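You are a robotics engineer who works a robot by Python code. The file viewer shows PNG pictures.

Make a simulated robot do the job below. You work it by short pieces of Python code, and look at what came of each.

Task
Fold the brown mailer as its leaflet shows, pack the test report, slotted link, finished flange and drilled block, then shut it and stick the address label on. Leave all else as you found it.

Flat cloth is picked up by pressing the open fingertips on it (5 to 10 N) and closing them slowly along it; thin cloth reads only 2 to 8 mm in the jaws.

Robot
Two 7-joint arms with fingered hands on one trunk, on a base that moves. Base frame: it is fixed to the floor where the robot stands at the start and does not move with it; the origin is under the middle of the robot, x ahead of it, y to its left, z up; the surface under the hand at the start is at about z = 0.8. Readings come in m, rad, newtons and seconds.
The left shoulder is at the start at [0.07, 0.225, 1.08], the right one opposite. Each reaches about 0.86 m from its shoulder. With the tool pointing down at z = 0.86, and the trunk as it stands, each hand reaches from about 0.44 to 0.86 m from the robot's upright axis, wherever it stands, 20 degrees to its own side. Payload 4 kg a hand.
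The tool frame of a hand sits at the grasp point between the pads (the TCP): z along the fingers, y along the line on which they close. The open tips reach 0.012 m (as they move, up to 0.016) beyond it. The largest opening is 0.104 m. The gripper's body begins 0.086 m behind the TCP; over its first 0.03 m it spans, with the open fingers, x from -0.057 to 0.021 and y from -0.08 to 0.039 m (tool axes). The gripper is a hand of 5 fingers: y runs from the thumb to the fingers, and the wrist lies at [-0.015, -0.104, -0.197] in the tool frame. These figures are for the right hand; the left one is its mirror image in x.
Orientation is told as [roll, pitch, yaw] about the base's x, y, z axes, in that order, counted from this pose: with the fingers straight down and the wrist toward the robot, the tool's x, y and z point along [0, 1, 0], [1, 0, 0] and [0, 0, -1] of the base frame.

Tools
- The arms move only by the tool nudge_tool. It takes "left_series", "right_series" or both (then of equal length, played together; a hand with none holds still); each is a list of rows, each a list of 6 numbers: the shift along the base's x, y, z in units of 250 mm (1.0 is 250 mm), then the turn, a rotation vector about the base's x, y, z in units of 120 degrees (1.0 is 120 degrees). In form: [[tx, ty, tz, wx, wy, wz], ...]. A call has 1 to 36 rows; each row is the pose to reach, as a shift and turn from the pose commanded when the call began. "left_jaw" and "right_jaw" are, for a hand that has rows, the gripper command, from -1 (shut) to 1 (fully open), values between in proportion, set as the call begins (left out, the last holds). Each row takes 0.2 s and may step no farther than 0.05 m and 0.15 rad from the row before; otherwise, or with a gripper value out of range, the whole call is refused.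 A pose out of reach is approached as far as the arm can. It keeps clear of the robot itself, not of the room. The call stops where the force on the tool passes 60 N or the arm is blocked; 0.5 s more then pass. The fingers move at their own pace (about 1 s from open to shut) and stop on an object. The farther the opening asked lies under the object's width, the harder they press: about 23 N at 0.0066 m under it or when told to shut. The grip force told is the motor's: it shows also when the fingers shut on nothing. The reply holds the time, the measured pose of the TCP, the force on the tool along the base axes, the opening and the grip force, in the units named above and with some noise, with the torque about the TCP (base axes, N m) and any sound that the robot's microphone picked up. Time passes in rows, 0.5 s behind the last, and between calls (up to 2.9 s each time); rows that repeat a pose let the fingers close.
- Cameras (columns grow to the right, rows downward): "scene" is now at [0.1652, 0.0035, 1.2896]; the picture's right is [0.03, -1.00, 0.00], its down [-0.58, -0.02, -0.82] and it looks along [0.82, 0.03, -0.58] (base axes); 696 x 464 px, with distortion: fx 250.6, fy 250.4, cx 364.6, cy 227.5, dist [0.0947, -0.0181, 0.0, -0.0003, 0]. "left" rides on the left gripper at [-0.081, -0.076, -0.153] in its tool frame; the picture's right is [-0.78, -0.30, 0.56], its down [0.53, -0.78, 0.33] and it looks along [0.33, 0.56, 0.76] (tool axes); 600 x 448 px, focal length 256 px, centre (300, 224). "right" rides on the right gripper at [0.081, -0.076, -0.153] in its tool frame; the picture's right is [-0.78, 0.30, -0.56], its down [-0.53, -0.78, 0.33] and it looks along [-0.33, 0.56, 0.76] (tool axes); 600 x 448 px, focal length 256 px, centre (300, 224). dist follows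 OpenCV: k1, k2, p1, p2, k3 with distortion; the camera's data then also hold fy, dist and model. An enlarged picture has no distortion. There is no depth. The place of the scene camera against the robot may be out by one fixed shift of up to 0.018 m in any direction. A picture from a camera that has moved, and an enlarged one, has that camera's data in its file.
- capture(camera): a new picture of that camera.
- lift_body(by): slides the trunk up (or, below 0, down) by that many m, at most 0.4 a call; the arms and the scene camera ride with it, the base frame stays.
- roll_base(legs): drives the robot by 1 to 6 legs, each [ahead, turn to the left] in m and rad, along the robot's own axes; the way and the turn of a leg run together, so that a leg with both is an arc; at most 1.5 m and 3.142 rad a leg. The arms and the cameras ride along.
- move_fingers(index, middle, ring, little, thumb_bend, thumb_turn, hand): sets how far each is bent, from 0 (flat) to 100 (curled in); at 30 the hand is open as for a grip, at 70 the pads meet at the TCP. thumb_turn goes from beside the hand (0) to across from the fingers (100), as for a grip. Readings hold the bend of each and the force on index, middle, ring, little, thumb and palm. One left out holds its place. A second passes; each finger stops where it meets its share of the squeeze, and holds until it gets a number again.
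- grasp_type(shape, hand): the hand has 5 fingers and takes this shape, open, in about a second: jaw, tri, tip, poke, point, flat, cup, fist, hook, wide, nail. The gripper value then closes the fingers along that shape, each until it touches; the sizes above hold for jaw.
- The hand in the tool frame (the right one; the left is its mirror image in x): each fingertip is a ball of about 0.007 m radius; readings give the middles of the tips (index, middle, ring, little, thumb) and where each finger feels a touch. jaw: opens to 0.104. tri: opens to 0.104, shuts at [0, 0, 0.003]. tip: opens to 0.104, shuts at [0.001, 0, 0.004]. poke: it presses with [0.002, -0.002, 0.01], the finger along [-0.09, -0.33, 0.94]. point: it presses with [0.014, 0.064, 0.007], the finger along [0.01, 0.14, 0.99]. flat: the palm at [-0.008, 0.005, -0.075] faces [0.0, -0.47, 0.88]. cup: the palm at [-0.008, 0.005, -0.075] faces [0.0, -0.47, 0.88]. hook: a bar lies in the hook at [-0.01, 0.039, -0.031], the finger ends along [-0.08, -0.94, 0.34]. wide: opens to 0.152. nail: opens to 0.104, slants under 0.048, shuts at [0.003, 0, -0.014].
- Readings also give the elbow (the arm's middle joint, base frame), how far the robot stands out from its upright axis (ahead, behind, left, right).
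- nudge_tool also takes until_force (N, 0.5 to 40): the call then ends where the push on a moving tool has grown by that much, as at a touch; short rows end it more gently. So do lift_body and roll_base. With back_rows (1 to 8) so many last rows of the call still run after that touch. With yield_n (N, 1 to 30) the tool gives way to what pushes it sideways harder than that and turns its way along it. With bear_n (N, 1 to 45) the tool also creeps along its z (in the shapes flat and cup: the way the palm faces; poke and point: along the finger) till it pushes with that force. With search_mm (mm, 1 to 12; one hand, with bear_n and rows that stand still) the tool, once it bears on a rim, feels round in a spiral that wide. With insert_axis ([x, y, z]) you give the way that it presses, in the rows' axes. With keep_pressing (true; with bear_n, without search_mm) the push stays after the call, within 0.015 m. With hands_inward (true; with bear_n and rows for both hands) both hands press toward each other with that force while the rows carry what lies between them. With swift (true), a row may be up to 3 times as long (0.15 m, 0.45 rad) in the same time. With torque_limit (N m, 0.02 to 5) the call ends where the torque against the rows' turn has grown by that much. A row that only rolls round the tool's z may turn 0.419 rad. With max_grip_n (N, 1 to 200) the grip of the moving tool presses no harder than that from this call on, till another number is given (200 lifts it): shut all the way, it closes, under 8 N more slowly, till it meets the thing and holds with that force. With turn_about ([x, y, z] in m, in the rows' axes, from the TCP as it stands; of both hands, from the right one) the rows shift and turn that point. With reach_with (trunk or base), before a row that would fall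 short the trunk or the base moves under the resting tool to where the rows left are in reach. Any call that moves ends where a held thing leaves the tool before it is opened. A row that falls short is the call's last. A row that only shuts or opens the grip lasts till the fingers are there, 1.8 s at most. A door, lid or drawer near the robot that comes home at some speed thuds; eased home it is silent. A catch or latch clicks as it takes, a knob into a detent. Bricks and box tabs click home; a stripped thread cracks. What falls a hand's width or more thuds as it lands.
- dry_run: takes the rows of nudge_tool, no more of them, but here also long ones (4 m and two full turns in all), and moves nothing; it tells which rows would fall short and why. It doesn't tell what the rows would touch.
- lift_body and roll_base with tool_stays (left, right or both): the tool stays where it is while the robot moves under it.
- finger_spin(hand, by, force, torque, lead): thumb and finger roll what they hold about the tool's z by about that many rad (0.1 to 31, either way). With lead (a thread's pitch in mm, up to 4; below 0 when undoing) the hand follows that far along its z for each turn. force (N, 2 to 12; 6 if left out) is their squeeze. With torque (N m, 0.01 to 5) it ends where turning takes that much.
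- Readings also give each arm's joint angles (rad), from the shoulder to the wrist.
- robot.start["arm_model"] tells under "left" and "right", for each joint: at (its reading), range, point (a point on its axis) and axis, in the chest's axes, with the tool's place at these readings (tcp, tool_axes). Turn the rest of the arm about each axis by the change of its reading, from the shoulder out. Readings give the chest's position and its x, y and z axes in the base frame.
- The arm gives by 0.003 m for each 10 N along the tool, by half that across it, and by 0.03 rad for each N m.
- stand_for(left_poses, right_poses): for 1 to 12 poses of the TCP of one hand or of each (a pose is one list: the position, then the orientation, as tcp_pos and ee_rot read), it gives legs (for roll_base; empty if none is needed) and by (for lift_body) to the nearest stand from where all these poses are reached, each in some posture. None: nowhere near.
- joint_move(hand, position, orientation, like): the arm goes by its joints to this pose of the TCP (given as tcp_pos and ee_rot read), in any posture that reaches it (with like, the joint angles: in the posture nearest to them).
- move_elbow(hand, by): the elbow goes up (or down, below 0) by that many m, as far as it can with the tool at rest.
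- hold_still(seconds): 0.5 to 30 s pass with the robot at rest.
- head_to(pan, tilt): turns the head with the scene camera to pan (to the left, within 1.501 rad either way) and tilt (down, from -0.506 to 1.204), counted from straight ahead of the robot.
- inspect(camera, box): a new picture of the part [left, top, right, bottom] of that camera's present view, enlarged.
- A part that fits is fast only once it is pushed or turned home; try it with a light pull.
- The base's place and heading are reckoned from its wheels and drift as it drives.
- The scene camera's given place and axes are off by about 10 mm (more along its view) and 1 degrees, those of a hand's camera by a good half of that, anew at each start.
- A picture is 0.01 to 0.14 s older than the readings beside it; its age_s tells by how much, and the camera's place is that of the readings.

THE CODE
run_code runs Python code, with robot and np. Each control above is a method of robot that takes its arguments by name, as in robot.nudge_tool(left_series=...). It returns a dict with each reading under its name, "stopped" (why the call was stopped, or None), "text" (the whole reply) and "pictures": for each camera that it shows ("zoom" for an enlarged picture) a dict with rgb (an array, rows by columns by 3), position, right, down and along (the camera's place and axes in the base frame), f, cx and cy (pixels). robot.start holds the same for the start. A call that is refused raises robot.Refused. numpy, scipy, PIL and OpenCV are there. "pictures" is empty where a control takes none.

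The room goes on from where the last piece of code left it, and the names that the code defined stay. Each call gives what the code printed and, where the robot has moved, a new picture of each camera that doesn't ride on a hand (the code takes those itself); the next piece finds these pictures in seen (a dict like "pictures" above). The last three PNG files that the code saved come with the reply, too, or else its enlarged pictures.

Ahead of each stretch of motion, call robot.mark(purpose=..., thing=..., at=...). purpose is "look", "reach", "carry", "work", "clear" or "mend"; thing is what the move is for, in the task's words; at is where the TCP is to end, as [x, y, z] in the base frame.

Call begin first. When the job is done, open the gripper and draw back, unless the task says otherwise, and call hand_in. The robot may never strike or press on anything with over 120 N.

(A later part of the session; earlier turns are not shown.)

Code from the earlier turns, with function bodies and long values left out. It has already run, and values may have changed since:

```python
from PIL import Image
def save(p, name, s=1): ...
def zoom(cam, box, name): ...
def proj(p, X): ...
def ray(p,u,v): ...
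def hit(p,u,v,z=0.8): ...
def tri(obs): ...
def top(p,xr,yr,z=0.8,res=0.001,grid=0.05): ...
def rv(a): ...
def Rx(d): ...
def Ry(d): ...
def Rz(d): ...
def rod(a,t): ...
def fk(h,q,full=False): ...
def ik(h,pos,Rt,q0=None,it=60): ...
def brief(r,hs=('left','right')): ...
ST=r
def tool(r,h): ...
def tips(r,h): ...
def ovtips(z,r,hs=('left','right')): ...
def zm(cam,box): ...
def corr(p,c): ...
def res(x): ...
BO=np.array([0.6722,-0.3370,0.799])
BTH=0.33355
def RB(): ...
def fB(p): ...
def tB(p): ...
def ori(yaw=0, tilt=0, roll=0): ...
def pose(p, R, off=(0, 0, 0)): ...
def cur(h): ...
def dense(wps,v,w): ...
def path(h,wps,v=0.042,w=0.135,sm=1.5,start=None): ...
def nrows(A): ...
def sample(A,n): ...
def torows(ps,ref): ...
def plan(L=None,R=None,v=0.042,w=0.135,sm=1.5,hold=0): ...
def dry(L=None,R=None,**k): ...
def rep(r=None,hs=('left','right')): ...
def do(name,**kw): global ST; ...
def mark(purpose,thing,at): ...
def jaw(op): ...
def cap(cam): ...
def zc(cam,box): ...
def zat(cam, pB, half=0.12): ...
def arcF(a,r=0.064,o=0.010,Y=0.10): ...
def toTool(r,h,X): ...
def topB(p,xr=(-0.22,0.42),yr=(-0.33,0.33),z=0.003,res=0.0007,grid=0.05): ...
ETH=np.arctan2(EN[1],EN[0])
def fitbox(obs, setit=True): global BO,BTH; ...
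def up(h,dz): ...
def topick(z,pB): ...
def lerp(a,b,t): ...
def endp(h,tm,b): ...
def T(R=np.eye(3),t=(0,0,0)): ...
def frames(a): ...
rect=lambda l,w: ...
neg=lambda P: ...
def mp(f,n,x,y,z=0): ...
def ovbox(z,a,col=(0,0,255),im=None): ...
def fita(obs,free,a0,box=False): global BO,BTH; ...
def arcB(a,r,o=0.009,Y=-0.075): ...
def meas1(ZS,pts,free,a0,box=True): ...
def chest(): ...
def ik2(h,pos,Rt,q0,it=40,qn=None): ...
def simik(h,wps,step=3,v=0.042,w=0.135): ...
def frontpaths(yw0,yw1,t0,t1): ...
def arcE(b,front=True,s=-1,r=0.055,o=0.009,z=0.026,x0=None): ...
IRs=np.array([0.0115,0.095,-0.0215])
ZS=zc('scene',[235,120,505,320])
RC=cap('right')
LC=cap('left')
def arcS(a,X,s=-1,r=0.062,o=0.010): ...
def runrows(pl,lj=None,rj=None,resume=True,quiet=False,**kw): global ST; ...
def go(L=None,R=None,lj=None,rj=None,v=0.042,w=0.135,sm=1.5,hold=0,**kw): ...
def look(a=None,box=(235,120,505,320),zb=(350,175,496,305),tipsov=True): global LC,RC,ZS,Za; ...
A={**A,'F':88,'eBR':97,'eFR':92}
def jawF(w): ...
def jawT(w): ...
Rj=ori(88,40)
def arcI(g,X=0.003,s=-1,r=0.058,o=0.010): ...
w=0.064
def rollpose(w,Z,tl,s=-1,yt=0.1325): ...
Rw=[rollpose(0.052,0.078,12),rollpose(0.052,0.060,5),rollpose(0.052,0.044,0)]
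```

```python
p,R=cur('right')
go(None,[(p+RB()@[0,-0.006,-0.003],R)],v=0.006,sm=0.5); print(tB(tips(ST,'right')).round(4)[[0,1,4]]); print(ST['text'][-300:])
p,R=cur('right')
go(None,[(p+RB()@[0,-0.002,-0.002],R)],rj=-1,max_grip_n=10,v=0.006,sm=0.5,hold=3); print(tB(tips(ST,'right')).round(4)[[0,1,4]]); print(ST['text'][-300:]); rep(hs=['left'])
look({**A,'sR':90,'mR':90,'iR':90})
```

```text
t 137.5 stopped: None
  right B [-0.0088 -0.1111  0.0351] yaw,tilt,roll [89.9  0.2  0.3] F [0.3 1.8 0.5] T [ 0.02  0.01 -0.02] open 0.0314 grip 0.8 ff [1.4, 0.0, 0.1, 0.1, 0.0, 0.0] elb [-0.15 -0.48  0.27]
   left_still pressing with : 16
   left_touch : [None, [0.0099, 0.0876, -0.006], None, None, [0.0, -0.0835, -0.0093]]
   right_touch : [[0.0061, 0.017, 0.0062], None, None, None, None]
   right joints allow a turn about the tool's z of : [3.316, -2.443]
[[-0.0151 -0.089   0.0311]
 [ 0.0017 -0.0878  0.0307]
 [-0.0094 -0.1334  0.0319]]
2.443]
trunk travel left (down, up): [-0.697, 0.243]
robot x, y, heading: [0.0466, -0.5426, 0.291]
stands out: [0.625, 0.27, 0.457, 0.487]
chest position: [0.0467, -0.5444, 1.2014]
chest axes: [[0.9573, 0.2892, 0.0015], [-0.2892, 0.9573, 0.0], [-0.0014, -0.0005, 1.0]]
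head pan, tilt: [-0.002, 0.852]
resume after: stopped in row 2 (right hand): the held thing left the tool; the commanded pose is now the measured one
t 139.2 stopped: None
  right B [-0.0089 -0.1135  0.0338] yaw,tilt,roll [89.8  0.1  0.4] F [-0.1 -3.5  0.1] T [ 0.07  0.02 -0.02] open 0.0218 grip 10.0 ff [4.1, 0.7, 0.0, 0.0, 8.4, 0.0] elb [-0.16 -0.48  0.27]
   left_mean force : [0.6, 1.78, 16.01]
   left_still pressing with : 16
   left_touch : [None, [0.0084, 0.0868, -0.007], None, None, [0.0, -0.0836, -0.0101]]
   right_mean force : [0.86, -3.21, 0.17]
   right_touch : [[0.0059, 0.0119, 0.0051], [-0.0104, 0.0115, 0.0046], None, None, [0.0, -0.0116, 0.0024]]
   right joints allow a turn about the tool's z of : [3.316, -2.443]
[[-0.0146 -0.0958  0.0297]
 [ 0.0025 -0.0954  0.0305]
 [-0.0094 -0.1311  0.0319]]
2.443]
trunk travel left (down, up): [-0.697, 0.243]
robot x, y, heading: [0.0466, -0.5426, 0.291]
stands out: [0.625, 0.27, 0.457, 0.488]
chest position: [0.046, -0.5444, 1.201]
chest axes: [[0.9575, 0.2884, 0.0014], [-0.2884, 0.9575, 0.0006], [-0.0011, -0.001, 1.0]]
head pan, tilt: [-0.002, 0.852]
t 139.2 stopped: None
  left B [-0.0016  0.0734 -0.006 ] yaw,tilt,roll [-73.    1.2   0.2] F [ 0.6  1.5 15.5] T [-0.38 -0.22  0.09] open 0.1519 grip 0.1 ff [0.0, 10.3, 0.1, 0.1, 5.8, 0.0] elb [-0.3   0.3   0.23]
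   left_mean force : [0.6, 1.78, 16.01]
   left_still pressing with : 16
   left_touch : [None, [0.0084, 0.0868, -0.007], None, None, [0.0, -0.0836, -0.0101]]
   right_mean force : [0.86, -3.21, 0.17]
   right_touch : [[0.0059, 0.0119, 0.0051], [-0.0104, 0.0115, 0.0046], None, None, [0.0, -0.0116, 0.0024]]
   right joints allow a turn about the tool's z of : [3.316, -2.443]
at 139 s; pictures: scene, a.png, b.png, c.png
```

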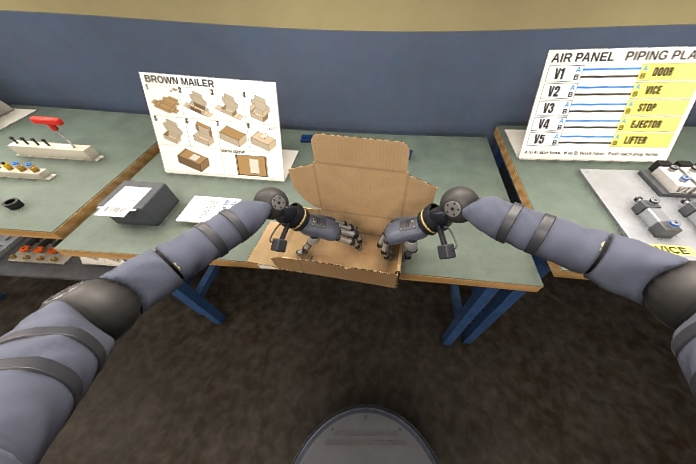

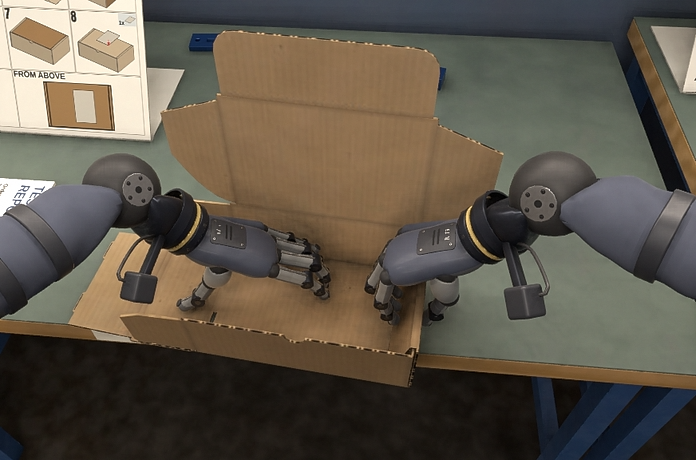

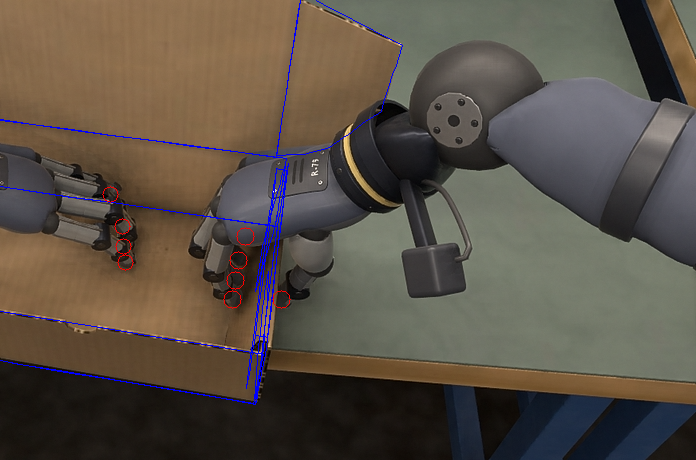

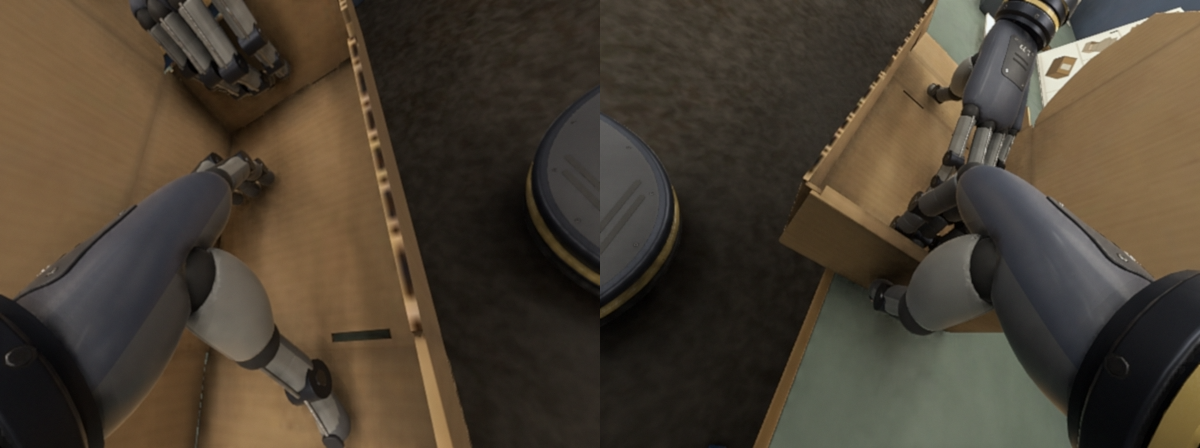

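```python
Image.fromarray(np.hstack([zc('left',[210,30,380,160])['rgb']])).save('d.png')
p,R=cur('right')
go(None,[(p+RB()@[0,-0.0055,-0.002],R)],rj=-1,max_grip_n=22,v=0.003,sm=0.5,hold=3,resume=False); print(tB(tips(ST,'right')).round(4)[[0,1,4]]); rep(hs=['left'])
Image.fromarray(np.hstack([np.array(Image.open('d.png')),zc('left',[210,30,380,160])['rgb']])).save('a.png')
Za=zc('scene',[350,200,466,295]); save(Za,'b.png')
```

```text
t 140.5 stopped: None
  right B [-0.0089 -0.1163  0.0328] yaw,tilt,roll [90.   0.4  0.1] F [ 1.  -1.2  0. ] T [ 0.09 -0.04  0.06] open 0.0185 grip 21.9 ff [9.5, 4.2, 1.6, 0.0, 16.4, 0.0] elb [-0.16 -0.48  0.27]
   left_mean force : [0.82, 1.63, 15.57]
   left_still pressing with : 16
   left_touch : [None, [0.0091, 0.0875, -0.006], None, None, [-0.0006, -0.0841, -0.01]]
   right_mean force : [0.19, -0.83, 0.02]
   right_touch : [[0.0059, 0.011, 0.0043], [-0.0111, 0.0104, 0.0039], [-0.0272, 0.0095, 0.0], None, [0.0017, -0.0089, 0.002]]
   right joints allow a turn about the tool's z of : [2.269, -2.443]
[[-0.015  -0.1008  0.0296]
 [ 0.0029 -0.1002  0.0296]
 [-0.0103 -0.1304  0.0311]]
t 140.5 stopped: None
  left B [-0.0017  0.0734 -0.0061] yaw,tilt,roll [-72.8   1.4   0.1] F [ 1.2  1.  14.5] T [-0.35 -0.2   0.09] open 0.1519 grip 0.1 ff [0.0, 10.2, 0.1, 0.0, 5.5, 0.0] elb [-0.3   0.3   0.23]
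   left_mean force : [0.82, 1.63, 15.57]
   left_still pressing with : 16
   left_touch : [None, [0.0091, 0.0875, -0.006], None, None, [-0.0006, -0.0841, -0.01]]
   right_mean force : [0.19, -0.83, 0.02]
   right_touch : [[0.0059, 0.011, 0.0043], [-0.0111, 0.0104, 0.0039], [-0.0272, 0.0095, 0.0], None, [0.0017, -0.0089, 0.002]]
   right joints allow a turn about the tool's z of : [2.269, -2.443]
at 141 s; pictures: scene, d.png, a.png, b.png
```

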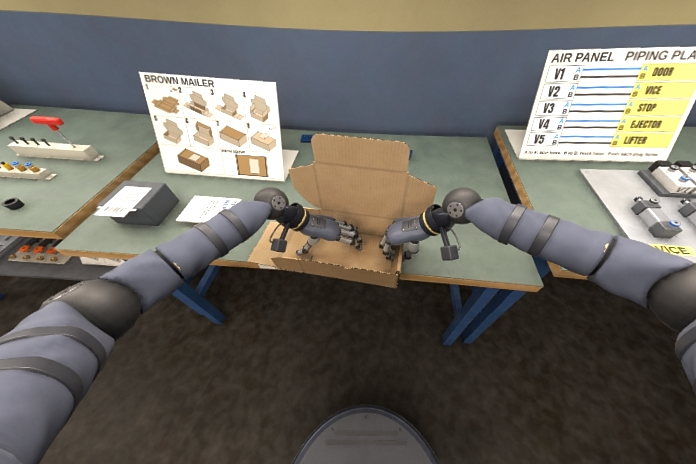

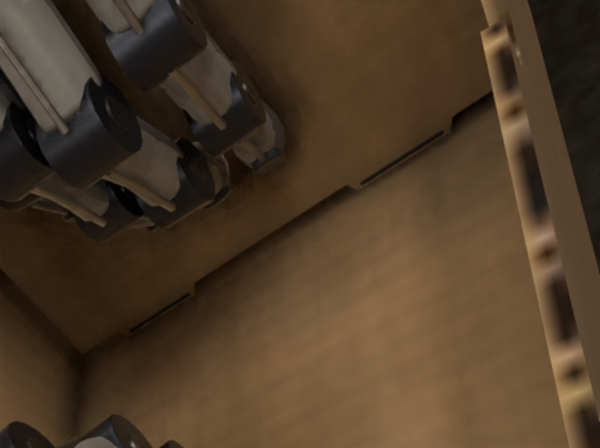

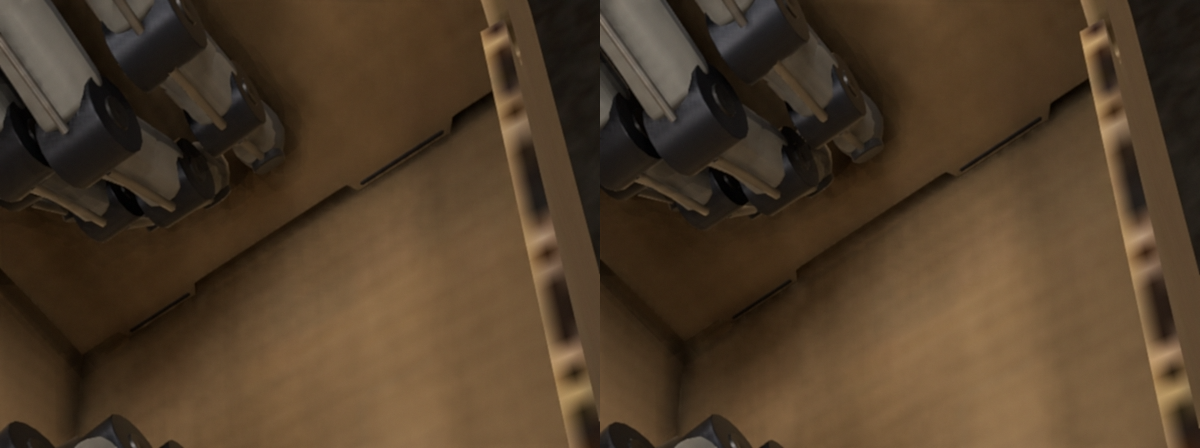

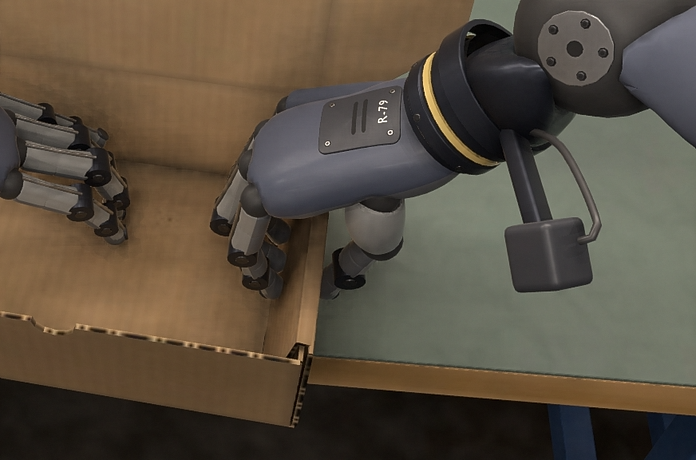

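```python
p,R=cur('right')
R2=RB()@Rx(9)@RB().T@R
go(None,[(p+RB()@[0,-0.003,0],R2)],rj=-1,max_grip_n=200,v=0.003,w=0.04,sm=0.5,hold=2,resume=False); print(tB(tips(ST,'right')).round(4)[[0,1,4]]); rep(hs=['left'])
save(zc('left',[210,30,380,160]),'a.png')
Za=zc('scene',[350,200,466,295]); save(Za,'b.png')
```

```text
t 144.2 stopped: None
  right B [-0.0088 -0.1205  0.0315] yaw,tilt,roll [90.5  9.3  0.4] F [-1.4 -3.7 -0.8] T [-0.09  0.07  0.15] open 0.0123 grip 22.6 ff [9.6, 2.9, 1.3, 2.3, 20.0, 0.0] elb [-0.18 -0.5   0.26]
   left_mean force : [1.23, 1.51, 15.88]
   left_still pressing with : 16
   left_touch : [None, [0.0089, 0.0864, -0.0065], None, None, [0.0, -0.0836, -0.0117]]
   right_mean force : [0.09, -4.27, 0.28]
   right_touch : [[0.0043, 0.0062, 0.0024], [-0.0118, 0.0064, 0.0011], [-0.0271, 0.0061, -0.0018], [-0.0431, 0.008, -0.0133], [-0.0006, -0.0048, 0.0009]]
   right joints allow a turn about the tool's z of : [2.443, -2.443]
[[-0.0129 -0.1098  0.0295]
 [ 0.0034 -0.109   0.0306]
 [-0.0087 -0.1286  0.0285]]
t 144.2 stopped: None
  left B [-0.0015  0.0732 -0.006 ] yaw,tilt,roll [-72.8   1.4   0.2] F [ 2.  -0.  15.8] T [-0.49 -0.28  0.12] open 0.1518 grip 0.0 ff [0.0, 10.7, 0.1, 0.1, 4.7, 0.0] elb [-0.3   0.3   0.23]
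   left_mean force : [1.23, 1.51, 15.88]
   left_still pressing with : 16
   left_touch : [None, [0.0089, 0.0864, -0.0065], None, None, [0.0, -0.0836, -0.0117]]
   right_mean force : [0.09, -4.27, 0.28]
   right_touch : [[0.0043, 0.0062, 0.0024], [-0.0118, 0.0064, 0.0011], [-0.0271, 0.0061, -0.0018], [-0.0431, 0.008, -0.0133], [-0.0006, -0.0048, 0.0009]]
   right joints allow a turn about the tool's z of : [2.443, -2.443]
at 144 s; pictures: scene, a.png, b.png
```

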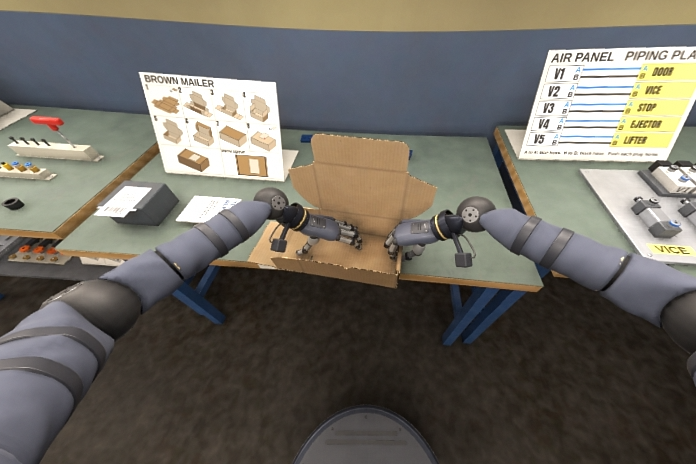

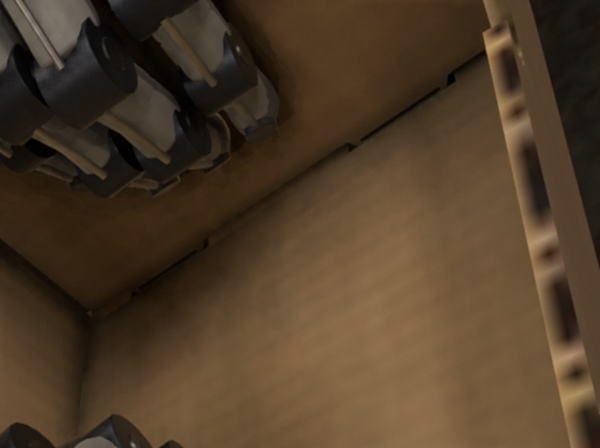

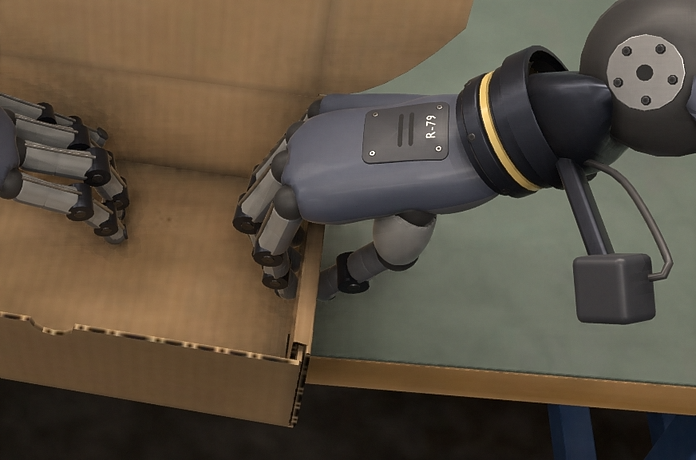

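```python
print(ST['text'][:200]); print([k for k in ST if 'sound' in k or 'hear' in k])
p,R=cur('right')
R2=RB()@Rx(-13)@RB().T@R
go(None,[(p+RB()@[0,-0.001,-0.002],R2)],v=0.003,w=0.05,sm=0.5,hold=1,resume=False); print(tB(tips(ST,'right')).round(4)[[0,1,4]]); rep(hs=['left'])
save(zc('left',[210,30,380,160]),'a.png')
Za=zc('scene',[350,200,466,295]); save(Za,'b.png')
```

```text
time: 144.2
left_tcp_pos: [0.5556, -0.2858, 0.794]
left_ee_rot: [0.004, -0.025, -1.16]
left_ft_force: [2.0, 0.2, 15.8]
left_mean force: [1.23, 1.51, 15.88]
left_still pressing with: 16
left_ft_torque:
[]
t 145.7 stopped: None
  right B [-0.0103 -0.1206  0.0317] yaw,tilt,roll [90.  -3.4  0.3] F [-2.1 -1.6  1.5] T [0.06 0.02 0.09] open 0.0116 grip 22.7 ff [10.9, 3.6, 1.0, 0.5, 16.9, 0.1] elb [-0.15 -0.48  0.28]
   left_still pressing with : 16
   left_touch : [None, [0.009, 0.0872, -0.0055], None, None, [0.0001, -0.0842, -0.0107]]
   right_touch : [[0.0042, 0.0058, 0.0032], [-0.012, 0.0055, 0.0027], [-0.0269, 0.005, -0.0011], [-0.0425, 0.0042, -0.0123], [-0.0002, -0.004, 0.001]]
   right joints allow a turn about the tool's z of : [3.316, -2.443]
[[-0.0143 -0.1106  0.0274]
 [ 0.002  -0.1097  0.0284]
 [-0.0102 -0.1292  0.0306]]
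t 145.7 stopped: None
  left B [-0.0018  0.0734 -0.006 ] yaw,tilt,roll [-72.8   1.4   0.1] F [ 1.1  1.  15.5] T [-0.38 -0.2   0.1 ] open 0.1519 grip 0.0 ff [0.0, 10.4, 0.0, 0.0, 5.8, 0.0] elb [-0.3   0.3   0.23]
   left_still pressing with : 16
   left_touch : [None, [0.009, 0.0872, -0.0055], None, None, [0.0001, -0.0842, -0.0107]]
   right_touch : [[0.0042, 0.0058, 0.0032], [-0.012, 0.0055, 0.0027], [-0.0269, 0.005, -0.0011], [-0.0425, 0.0042, -0.0123], [-0.0002, -0.004, 0.001]]
   right joints allow a turn about the tool's z of : [3.316, -2.443]
at 146 s; pictures: scene, a.png, b.png
```

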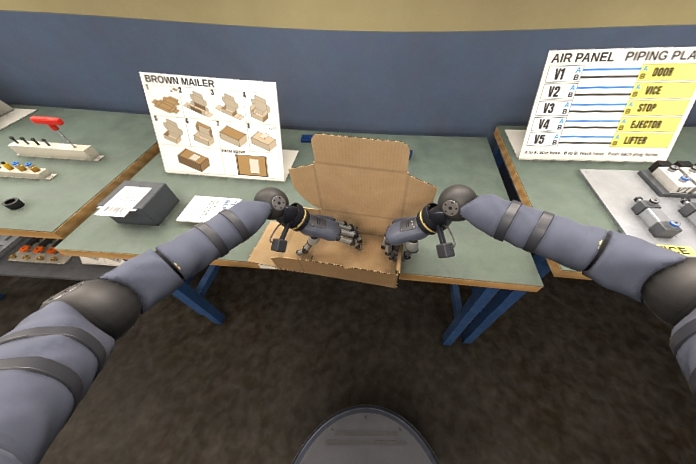

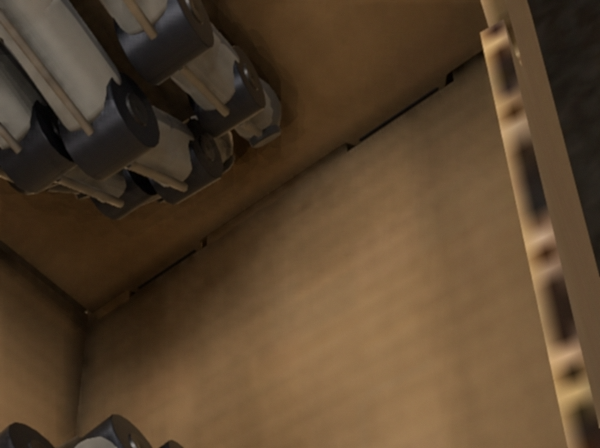

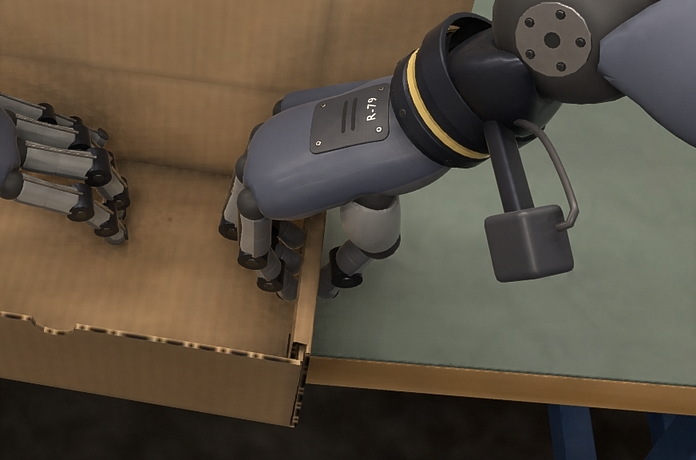

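```python
print(ST['text'])
p,R=cur('right')
mark('clear','brown mailer',p+[0,0,0.01])
go(None,[(p+[0,0,0.008],ori(90,2))],rj=jaw(0.045),v=0.004,sm=0.5,resume=False); print(tB(tips(ST,'right')).round(4)[[0,1,4]])
save(zc('left',[210,30,380,160]),'a.png')
Za=zc('scene',[350,200,466,295]); save(Za,'b.png'); save(zc('right',[150,130,400,380]),'c.png')
```

```text
time: 145.7
left_tcp_pos: [0.5553, -0.2856, 0.794]
left_ee_rot: [0.002, -0.024, -1.16]
left_ft_force: [1.0, 1.1, 15.5]
left_still pressing with: 16
left_ft_torque: [-0.36, -0.24, 0.1]
left_opening: 0.1519
left_gripper_force: 0.0
left_shape: wide
left_bend: [14.0, 16.0, 12.0, 0.0, 0.0, 100.0]
left_finger forces: [0.0, 10.4, 0.0, 0.0, 5.8, 0.0]
left_fingertips: [[-0.0057, 0.0828, -0.0147], [0.0106, 0.0828, -0.0139], [0.0284, 0.0838, -0.0175], [0.0462, 0.0773, -0.0378], [0.0002, -0.0842, -0.0162]]
left_touch: [-, [0.009, 0.0872, -0.0055], -, -, [0.0001, -0.0842, -0.0107]]
left_joint angles: [0.901, 0.536, -1.105, 1.274, 1.557, -1.058, -0.995]
left_elbow: [0.2292, -0.0931, 1.0298]
right_tcp_pos: [0.5683, -0.4794, 0.8317]
right_ee_rot: [0.005, 0.06, 1.681]
right_ft_force: [-1.9, -1.8, 1.5]
right_ft_torque: [0.06, 0.03, 0.09]
right_opening: 0.0116
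right_gripper_force: 22.7
right_shape: jaw
right_bend: [69.0, 69.0, 68.0, 70.0, 65.0, 100.0]
right_finger forces: [10.9, 3.6, 1.0, 0.5, 16.9, 0.1]
right_fingertips: [[0.004, 0.0103, 0.0037], [-0.0123, 0.0111, 0.0026], [-0.0272, 0.0111, -0.0004], [-0.0426, 0.0099, -0.0131], [-0.0001, -0.0085, 0.0016]]
right_touch: [[0.0042, 0.0058, 0.0032], [-0.012, 0.0055, 0.0027], [-0.0269, 0.005, -0.0011], [-0.0425, 0.0042, -0.0123], [-0.0002, -0.004, 0.001]]
right_joint angles: [1.082, 0.658, -1.379, 1.569, 1.518, -0.956, -0.613]
right_elbow: [0.4671, -0.8478, 1.0765]
right joints allow a turn about the tool's z of: [3.316, -2.443]
trunk travel left (down, up): [-0.697, 0.243]
robot x, y, heading: [0.0466, -0.5426, 0.291]
stands out: [0.625, 0.27, 0.458, 0.485]
chest position: [0.0447, -0.5437, 1.202]
chest axes: [[0.9575, 0.2885, 0.0017], [-0.2885, 0.9575, 0.0001], [-0.0016, -0.0005, 1.0]]
head pan, tilt: [-0.002, 0.852]
t 146.8 stopped: None
  right B [-0.0085 -0.1212  0.0389] yaw,tilt,roll [90.1  2.2 -0.2] F [0.1 0.2 0.6] T [0.02 0.01 0.03] open 0.0382 grip 0.0 ff [0.0, 0.0, 0.1, 0.0, 0.0, 0.1] elb [-0.17 -0.49  0.27]
   left_still pressing with : 16
   left_touch : [None, [0.0089, 0.0864, -0.0066], None, None, [0.0003, -0.0845, -0.0097]]
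   right joints allow a turn about the tool's z of : [3.316, -2.443]
[[-0.0132 -0.0928  0.0361]
 [ 0.0035 -0.0943  0.0372]
 [-0.0084 -0.1476  0.0348]]
at 147 s; pictures: scene, a.png, b.png, c.png
```

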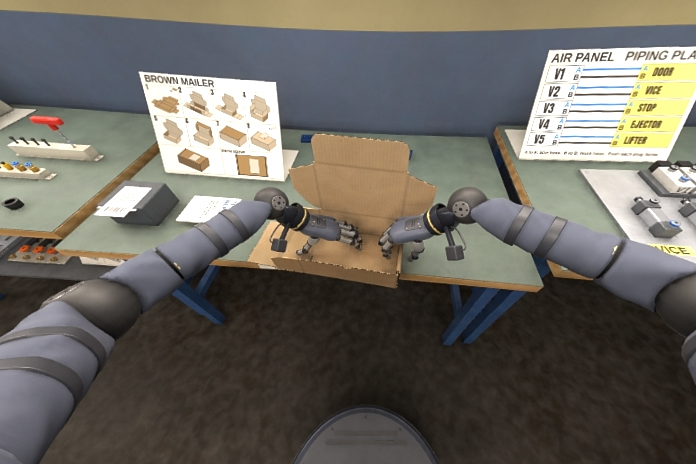

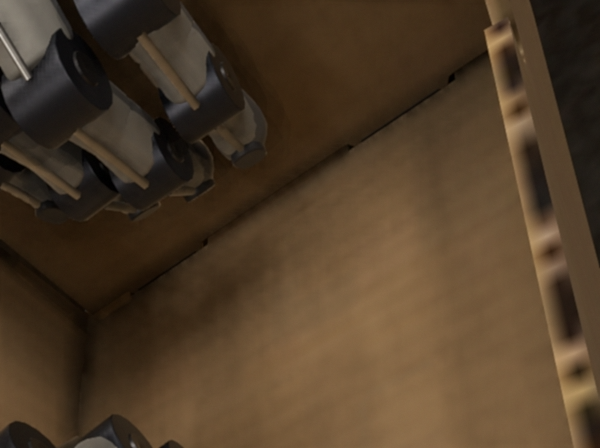

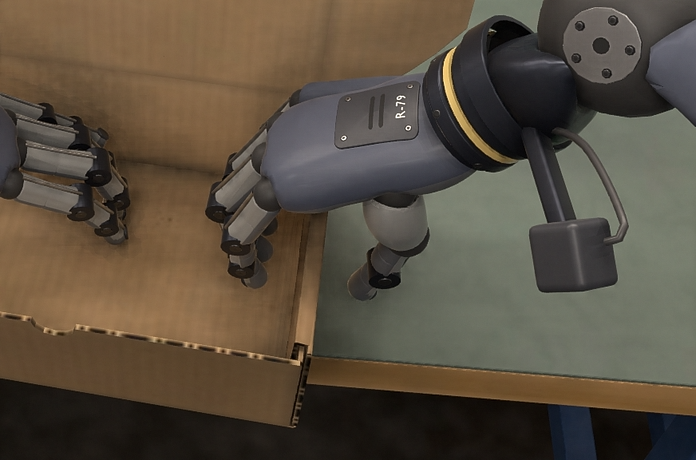

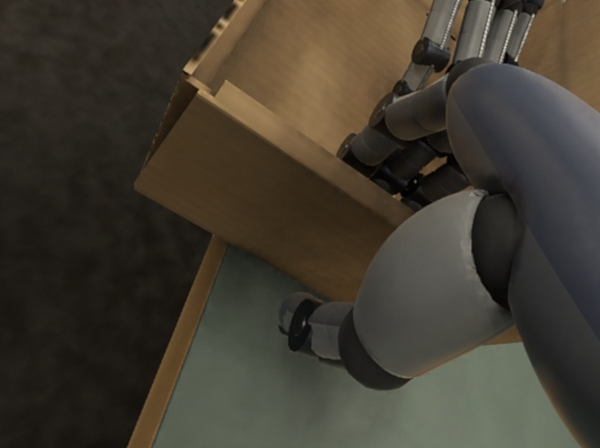

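```python
A={**A,'sR':90,'mR':90,'iR':90,'F':90,'B':90,'eFR':90,'eBR':90,'dR':3}
p,R=cur('right')
Lw=[up('left',0.025),pose([0.0,0.17,0.035],ori(-72,0)),pose([0.02,0.30,0.07],ori(-64,-6))]
dry(Lw,None)
mark('clear','brown mailer',Lw[-1][0])
go(Lw,[(p+[0,0,0.004],ori(90,0))],rj=-1,max_grip_n=14)
piv=fB([0,-0.12,0]); dR=Rz(6.5); p,R=cur('right')
Rw=[(piv+dR@(p-piv),dR@R)]
mark('work','brown mailer',Rw[-1][0])
go(None,Rw,w=0.04,sm=1.0)
BO=piv+dR@(BO-piv); BTH+=np.radians(6.5)
look(A,zb=(245,150,470,300))
```

```text
rows 8 every row is in reach
left fingertips at the last pose, as now bent (base frame): [[0.589, -0.132, 0.865], [0.604, -0.123, 0.863], [0.619, -0.115, 0.866], [0.633, -0.103, 0.888], [0.507, 0.011, 0.887]]
t 149.6 stopped: None
  left B [0.0168 0.3004 0.0593] yaw,tilt,roll [-64.4  -7.4  -0.6] F [ 0.5  0.2 -0.6] T [-0.01 -0.01 -0.01] open 0.1519 grip 0.1 ff [0.1, 0.0, 0.0, 0.0, 0.0, 0.0] elb [-0.31  0.35  0.29]
  right B [-0.0091 -0.1221  0.0416] yaw,tilt,roll [90.2 -0.1  0.1] F [ 0.6 -0.2  0.4] T [0.   0.01 0.03] open 0.0038 grip 14.3 ff [8.4, 3.0, 2.4, 0.1, 13.7, 0.0] elb [-0.16 -0.48  0.28]
   right_touch : [[0.0061, 0.0051, 0.0043], [-0.011, 0.0042, 0.0041], [-0.028, 0.0006, -0.0004], None, [0.0001, -0.0055, 0.0026]]
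   left joints allow a turn about the tool's z of : [0.524, -3.491]
   right joints allow a turn about the tool's z of : [3.316, -2.443]
t 150.7 stopped: None
  right B [-0.0074 -0.1219  0.043 ] yaw,tilt,roll [96.5 -0.1  0.1] F [ 0.5  0.2 -0.4] T [ 0.03  0.01 -0.06] open 0.0029 grip 13.6 ff [9.7, 2.6, 0.9, 0.0, 13.5, 0.1] elb [-0.16 -0.48  0.28]
   right_touch : [[0.006, 0.0064, 0.0044], [-0.01, 0.0029, 0.0044], [-0.0257, -0.0011, 0.0004], None, [-0.0001, -0.0052, 0.003]]
   right joints allow a turn about the tool's z of : [3.316, -2.443]
at 151 s; pictures: scene, a.png, b.png, c.png
```

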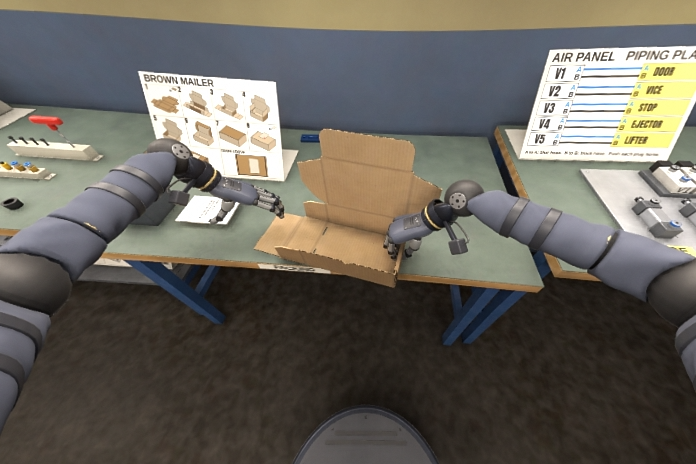

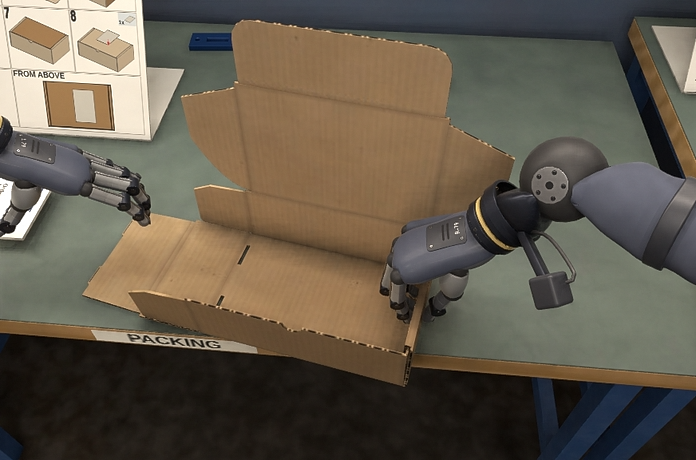

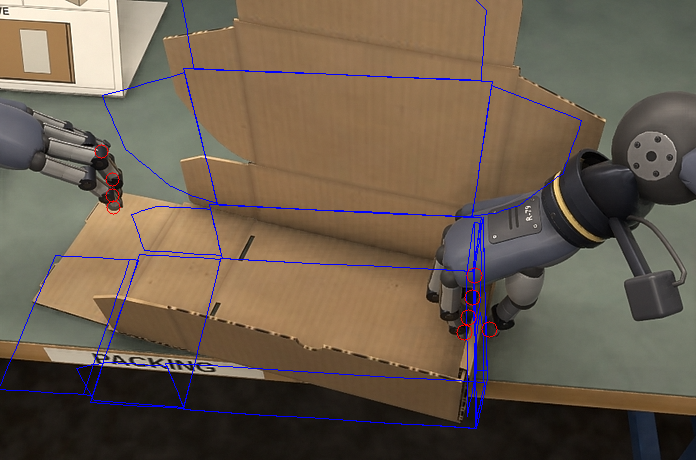

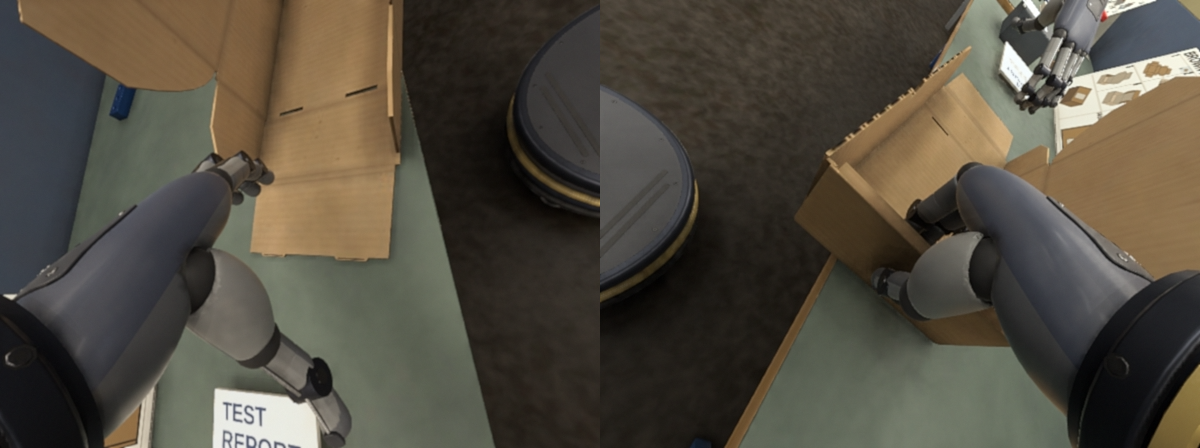

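```python
A=fita([(ZS,u,v,m) for u,v,m in [(244,255,('base',0.0423,0.1173)),(82,294,('iL',0.0741,0.0732)),(406,351,('F',0.076,0.121)),(515,158,('dR',0.0696,0.1244)),(182,97,('dL',0.0696,-0.1244)),(235,84,('lid',0.155,0.113)),(450,118,('lid',0.155,-0.113)),(128,293,('eFL',0.075,0.059)),(194,190,('eBL',0.075,-0.059))]]
+[(LC,u,v,m) for u,v,m in [(292,112,('base',0.0423,0.1173)),(362,91,('base',-0.0423,0.1173)),(251,252,('iL',0.0741,-0.0732)),(387,257,('iL',0.0741,0.0732))]]
+[(RC,340,125,('base',-0.0423*-1,0.1173))][:0],['B','F','lid'],A,box=True)
Image.fromarray(ovbox(ZS,A)).save('a.png');Image.fromarray(np.hstack([ovbox(LC,A),ovbox(RC,A)])).save('c.png'); rep(); print(np.degrees(BTH-ETH))
```

```text
{'B': 84.6, 'lid': 4.7, 'F': 89.4, 'eFR': 90, 'eBR': 90, 'dR': 3, 'sR': 90, 'mR': 90, 'iR': 90} res [-0.7  1.3 -0.9  3.7  3.9  2.3  2.4  0.9 -1.5 -0.7  0.4 -1.6  2.1  1.3  0.8 -1.6 -0.5 -0.9 -1.1  2.8 -1.8  3.3  0.3  1.3  0.5  1.4]
box moved [ 0.026  -0.0063  0.    ] -11.98
edge X at Y=+-0.2: [-0.0963, -0.0221]
t 150.7 stopped: None
  left B [-0.0251  0.3033  0.0592] yaw,tilt,roll [-59.   -7.4  -0.6] F [-0.9  1.   0.9] T [0.   0.02 0.  ] open 0.1519 grip 0.1 ff [0.0, 0.0, 0.0, 0.1, 0.0, 0.0] elb [-0.36  0.32  0.29]
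  right B [-0.009  -0.1191  0.043 ] yaw,tilt,roll [101.9  -0.1   0.1] F [ 0.5  0.3 -0.4] T [ 0.03  0.01 -0.06] open 0.0029 grip 13.6 ff [9.7, 2.6, 0.9, 0.0, 13.5, 0.1] elb [-0.12 -0.49  0.28]
   right_touch : [[0.006, 0.0064, 0.0044], [-0.01, 0.0029, 0.0044], [-0.0257, -0.0011, 0.0004], None, [-0.0001, -0.0052, 0.003]]
   right joints allow a turn about the tool's z of : [3.316, -2.443]
-10.502300310559187
at 151 s; pictures: a.png, c.png
```

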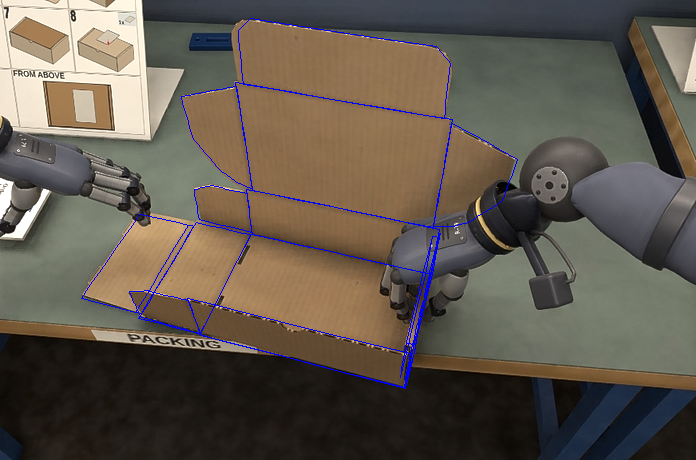

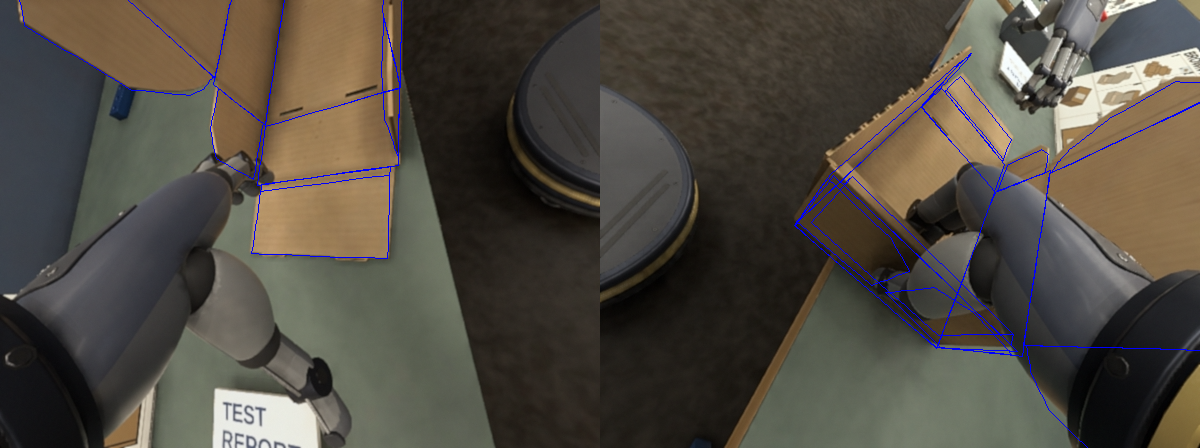

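```python
mark('reach','brown mailer',fB([0.0,0.32,0.04]))
do('grasp_type',shape='point',hand='left'); do('move_fingers',index=4,hand='left'); print(ST['left_fingertips'])
ILs=np.array([-0.0115,0.092,-0.019])
piv=cur('right')[0].copy(); piv[2]=0.8; dR=Rz(13); p,R=cur('right')
Rw=[(piv+dR@(p-piv),dR@R)]
BO=piv+dR@(BO-piv); BTH+=np.radians(13)
Lw=[pose([0.11,0.235,0.04],ori(-62,-8),ILs)]
dry(Lw,Rw,w=0.05)
mark('work','brown mailer',Rw[-1][0])
go(Lw,Rw,w=0.05,sm=1.0)
look(A,zb=(245,150,470,300))
```

```text
[[-0.011, 0.0894, -0.0153], [0.0091, -0.0072, -0.0575], [0.0247, -0.0099, -0.0616], [0.0366, -0.0101, -0.0662], [-0.0189, 0.031, -0.0266]]
rows 7 every row is in reach
left fingertips at the last pose, as now bent (base frame): [[0.601, -0.105, 0.839], [0.556, -0.025, 0.893], [0.567, -0.012, 0.898], [0.576, -0.005, 0.902], [0.558, -0.068, 0.858]]
right fingertips at the last pose, as now bent (base frame): [[0.56, -0.474, 0.838], [0.577, -0.469, 0.839], [0.593, -0.464, 0.843], [0.607, -0.458, 0.855], [0.574, -0.49, 0.84]]
t 155.3 stopped: None
  left B [0.0779 0.3255 0.0359] yaw,tilt,roll [-62.2  -8.   -0.2] F [-0.4  0.2 -0.4] T [-0.01  0.01  0.  ] open 0.0495 grip 0.1 ff [0.1, 0.0, 0.0, 0.1, 0.1, 0.0] elb [-0.25  0.39  0.28]
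  right B [-0.0102 -0.1204  0.0433] yaw,tilt,roll [102.1  -0.3   0.2] F [ 0.7 -0.9 -0.3] T [ 0.06  0.02 -0.08] open 0.0014 grip 13.8 ff [10.4, 1.7, 2.1, 0.0, 14.0, 0.0] elb [-0.2  -0.43  0.28]
   right_touch : [[0.0066, 0.005, 0.0049], [-0.0101, 0.0031, 0.0039], [-0.026, 0.0006, 0.0003], None, [-0.0008, -0.0051, 0.004]]
   left joints allow a turn about the tool's z of : [0.349, -3.142]
   right joints allow a turn about the tool's z of : [3.491, -2.094]
at 155 s; pictures: scene, a.png, b.png, c.png
```

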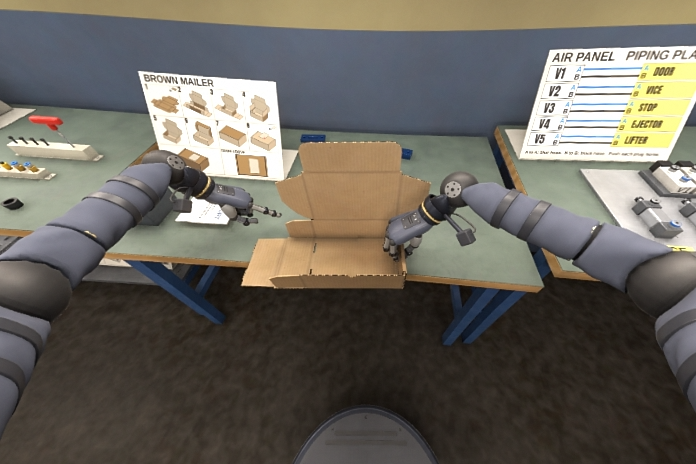

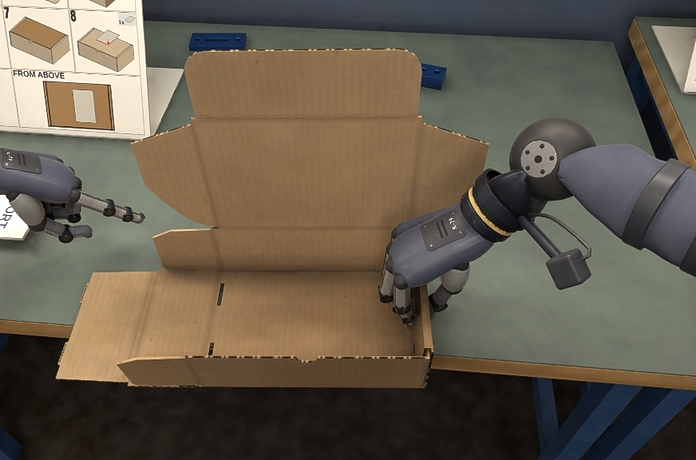

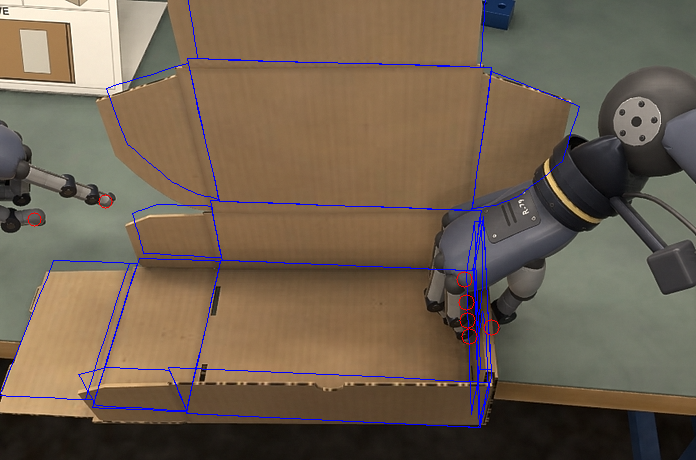

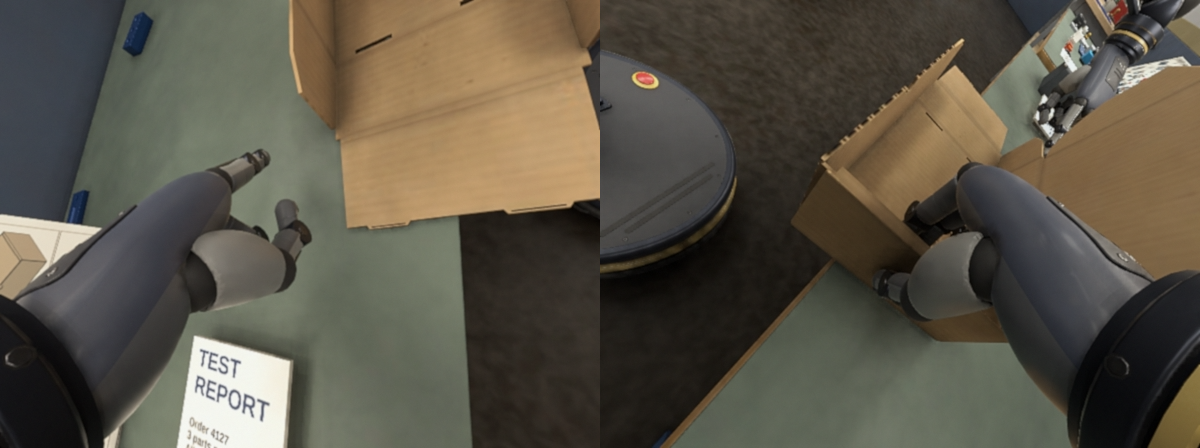

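```python
A=fita([(ZS,u,v,m) for u,v,m in [(221,294,('base',0.0423,0.1173)),(56,379,('iL',0.0741,0.0732)),(93,272,('iL',0.0741,-0.0732)),(428,359,('F',0.076,0.121)),(488,143,('dR',0.0696,0.1244)),(132,142,('dL',0.0696,-0.1244)),(192,116,('lid',0.155,0.113)),(423,117,('lid',0.155,-0.113)),(118,364,('eFL',0.075,0.059)),(153,237,('eBL',0.075,-0.059))]]
+[(LC,u,v,m) for u,v,m in [(374,43,('base',0.0423,0.1173)),(347,227,('iL',0.0741,-0.0732))]],['B','F','lid'],A,box=True)
rep(); print(np.degrees(BTH-ETH))
p,R=cur('right')
Rh=ori(76,0)
Rw=[(p+[0,0,0.02],R),pose([-0.012,-0.118,0.108],ori(88,0)),pose([-0.008,-0.044,0.108],Rh),pose([-0.008,-0.044,0.06],Rh),pose([-0.008,-0.044,0.017],Rh)+(0.025,)]
for w_ in (0.07,): print(tB(Rw[-1][0]+Rh@jawF(w_)),tB(Rw[-1][0]+Rh@jawT(w_)))
dry(None,Rw)
```

```text
{'B': 84.1, 'lid': 4.3, 'F': 87.2, 'eFR': 90, 'eBR': 90, 'dR': 3, 'sR': 90, 'mR': 90, 'iR': 90} res [-0.9  1.4 -1.1  1.2 -1.   2.5  2.9 -0.4  3.1  1.  -0.5 -1.2  1.7  0.1  1.9 -0.5 -1.8 -0.3 -0.7 -0.6 -1.8  4.4  0.2  0.6]
box moved [-0.0058 -0.0006  0.    ] 2.47
edge X at Y=+-0.2: [-0.0084, -0.0431]
t 155.3 stopped: None
  left B [0.0977 0.3222 0.0359] yaw,tilt,roll [-64.7  -8.   -0.2] F [-0.4  0.2 -0.4] T [-0.01  0.01  0.  ] open 0.0495 grip 0.1 ff [0.1, 0.0, 0.0, 0.1, 0.1, 0.0] elb [-0.23  0.4   0.28]
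  right B [-0.0096 -0.1194  0.0433] yaw,tilt,roll [99.6 -0.3  0.2] F [ 0.7 -0.9 -0.3] T [ 0.06  0.01 -0.08] open 0.0014 grip 13.8 ff [10.4, 1.7, 2.1, 0.0, 14.0, 0.0] elb [-0.21 -0.43  0.28]
   right_touch : [[0.0066, 0.005, 0.0049], [-0.0101, 0.0031, 0.0039], [-0.026, 0.0006, 0.0003], None, [-0.0008, -0.0051, 0.004]]
   left joints allow a turn about the tool's z of : [0.349, -3.142]
   right joints allow a turn about the tool's z of : [3.491, -2.094]
4.96528540430132
[ 0.01283397 -0.00590872  0.013     ] [-0.01816072 -0.08475242  0.014     ]
rows 9 every row is in reach
right fingertips at the last pose, as now bent (base frame): [[0.544, -0.398, 0.812], [0.561, -0.4, 0.813], [0.577, -0.402, 0.817], [0.593, -0.401, 0.829], [0.551, -0.418, 0.814]]
at 155 s; pictures: scene
```

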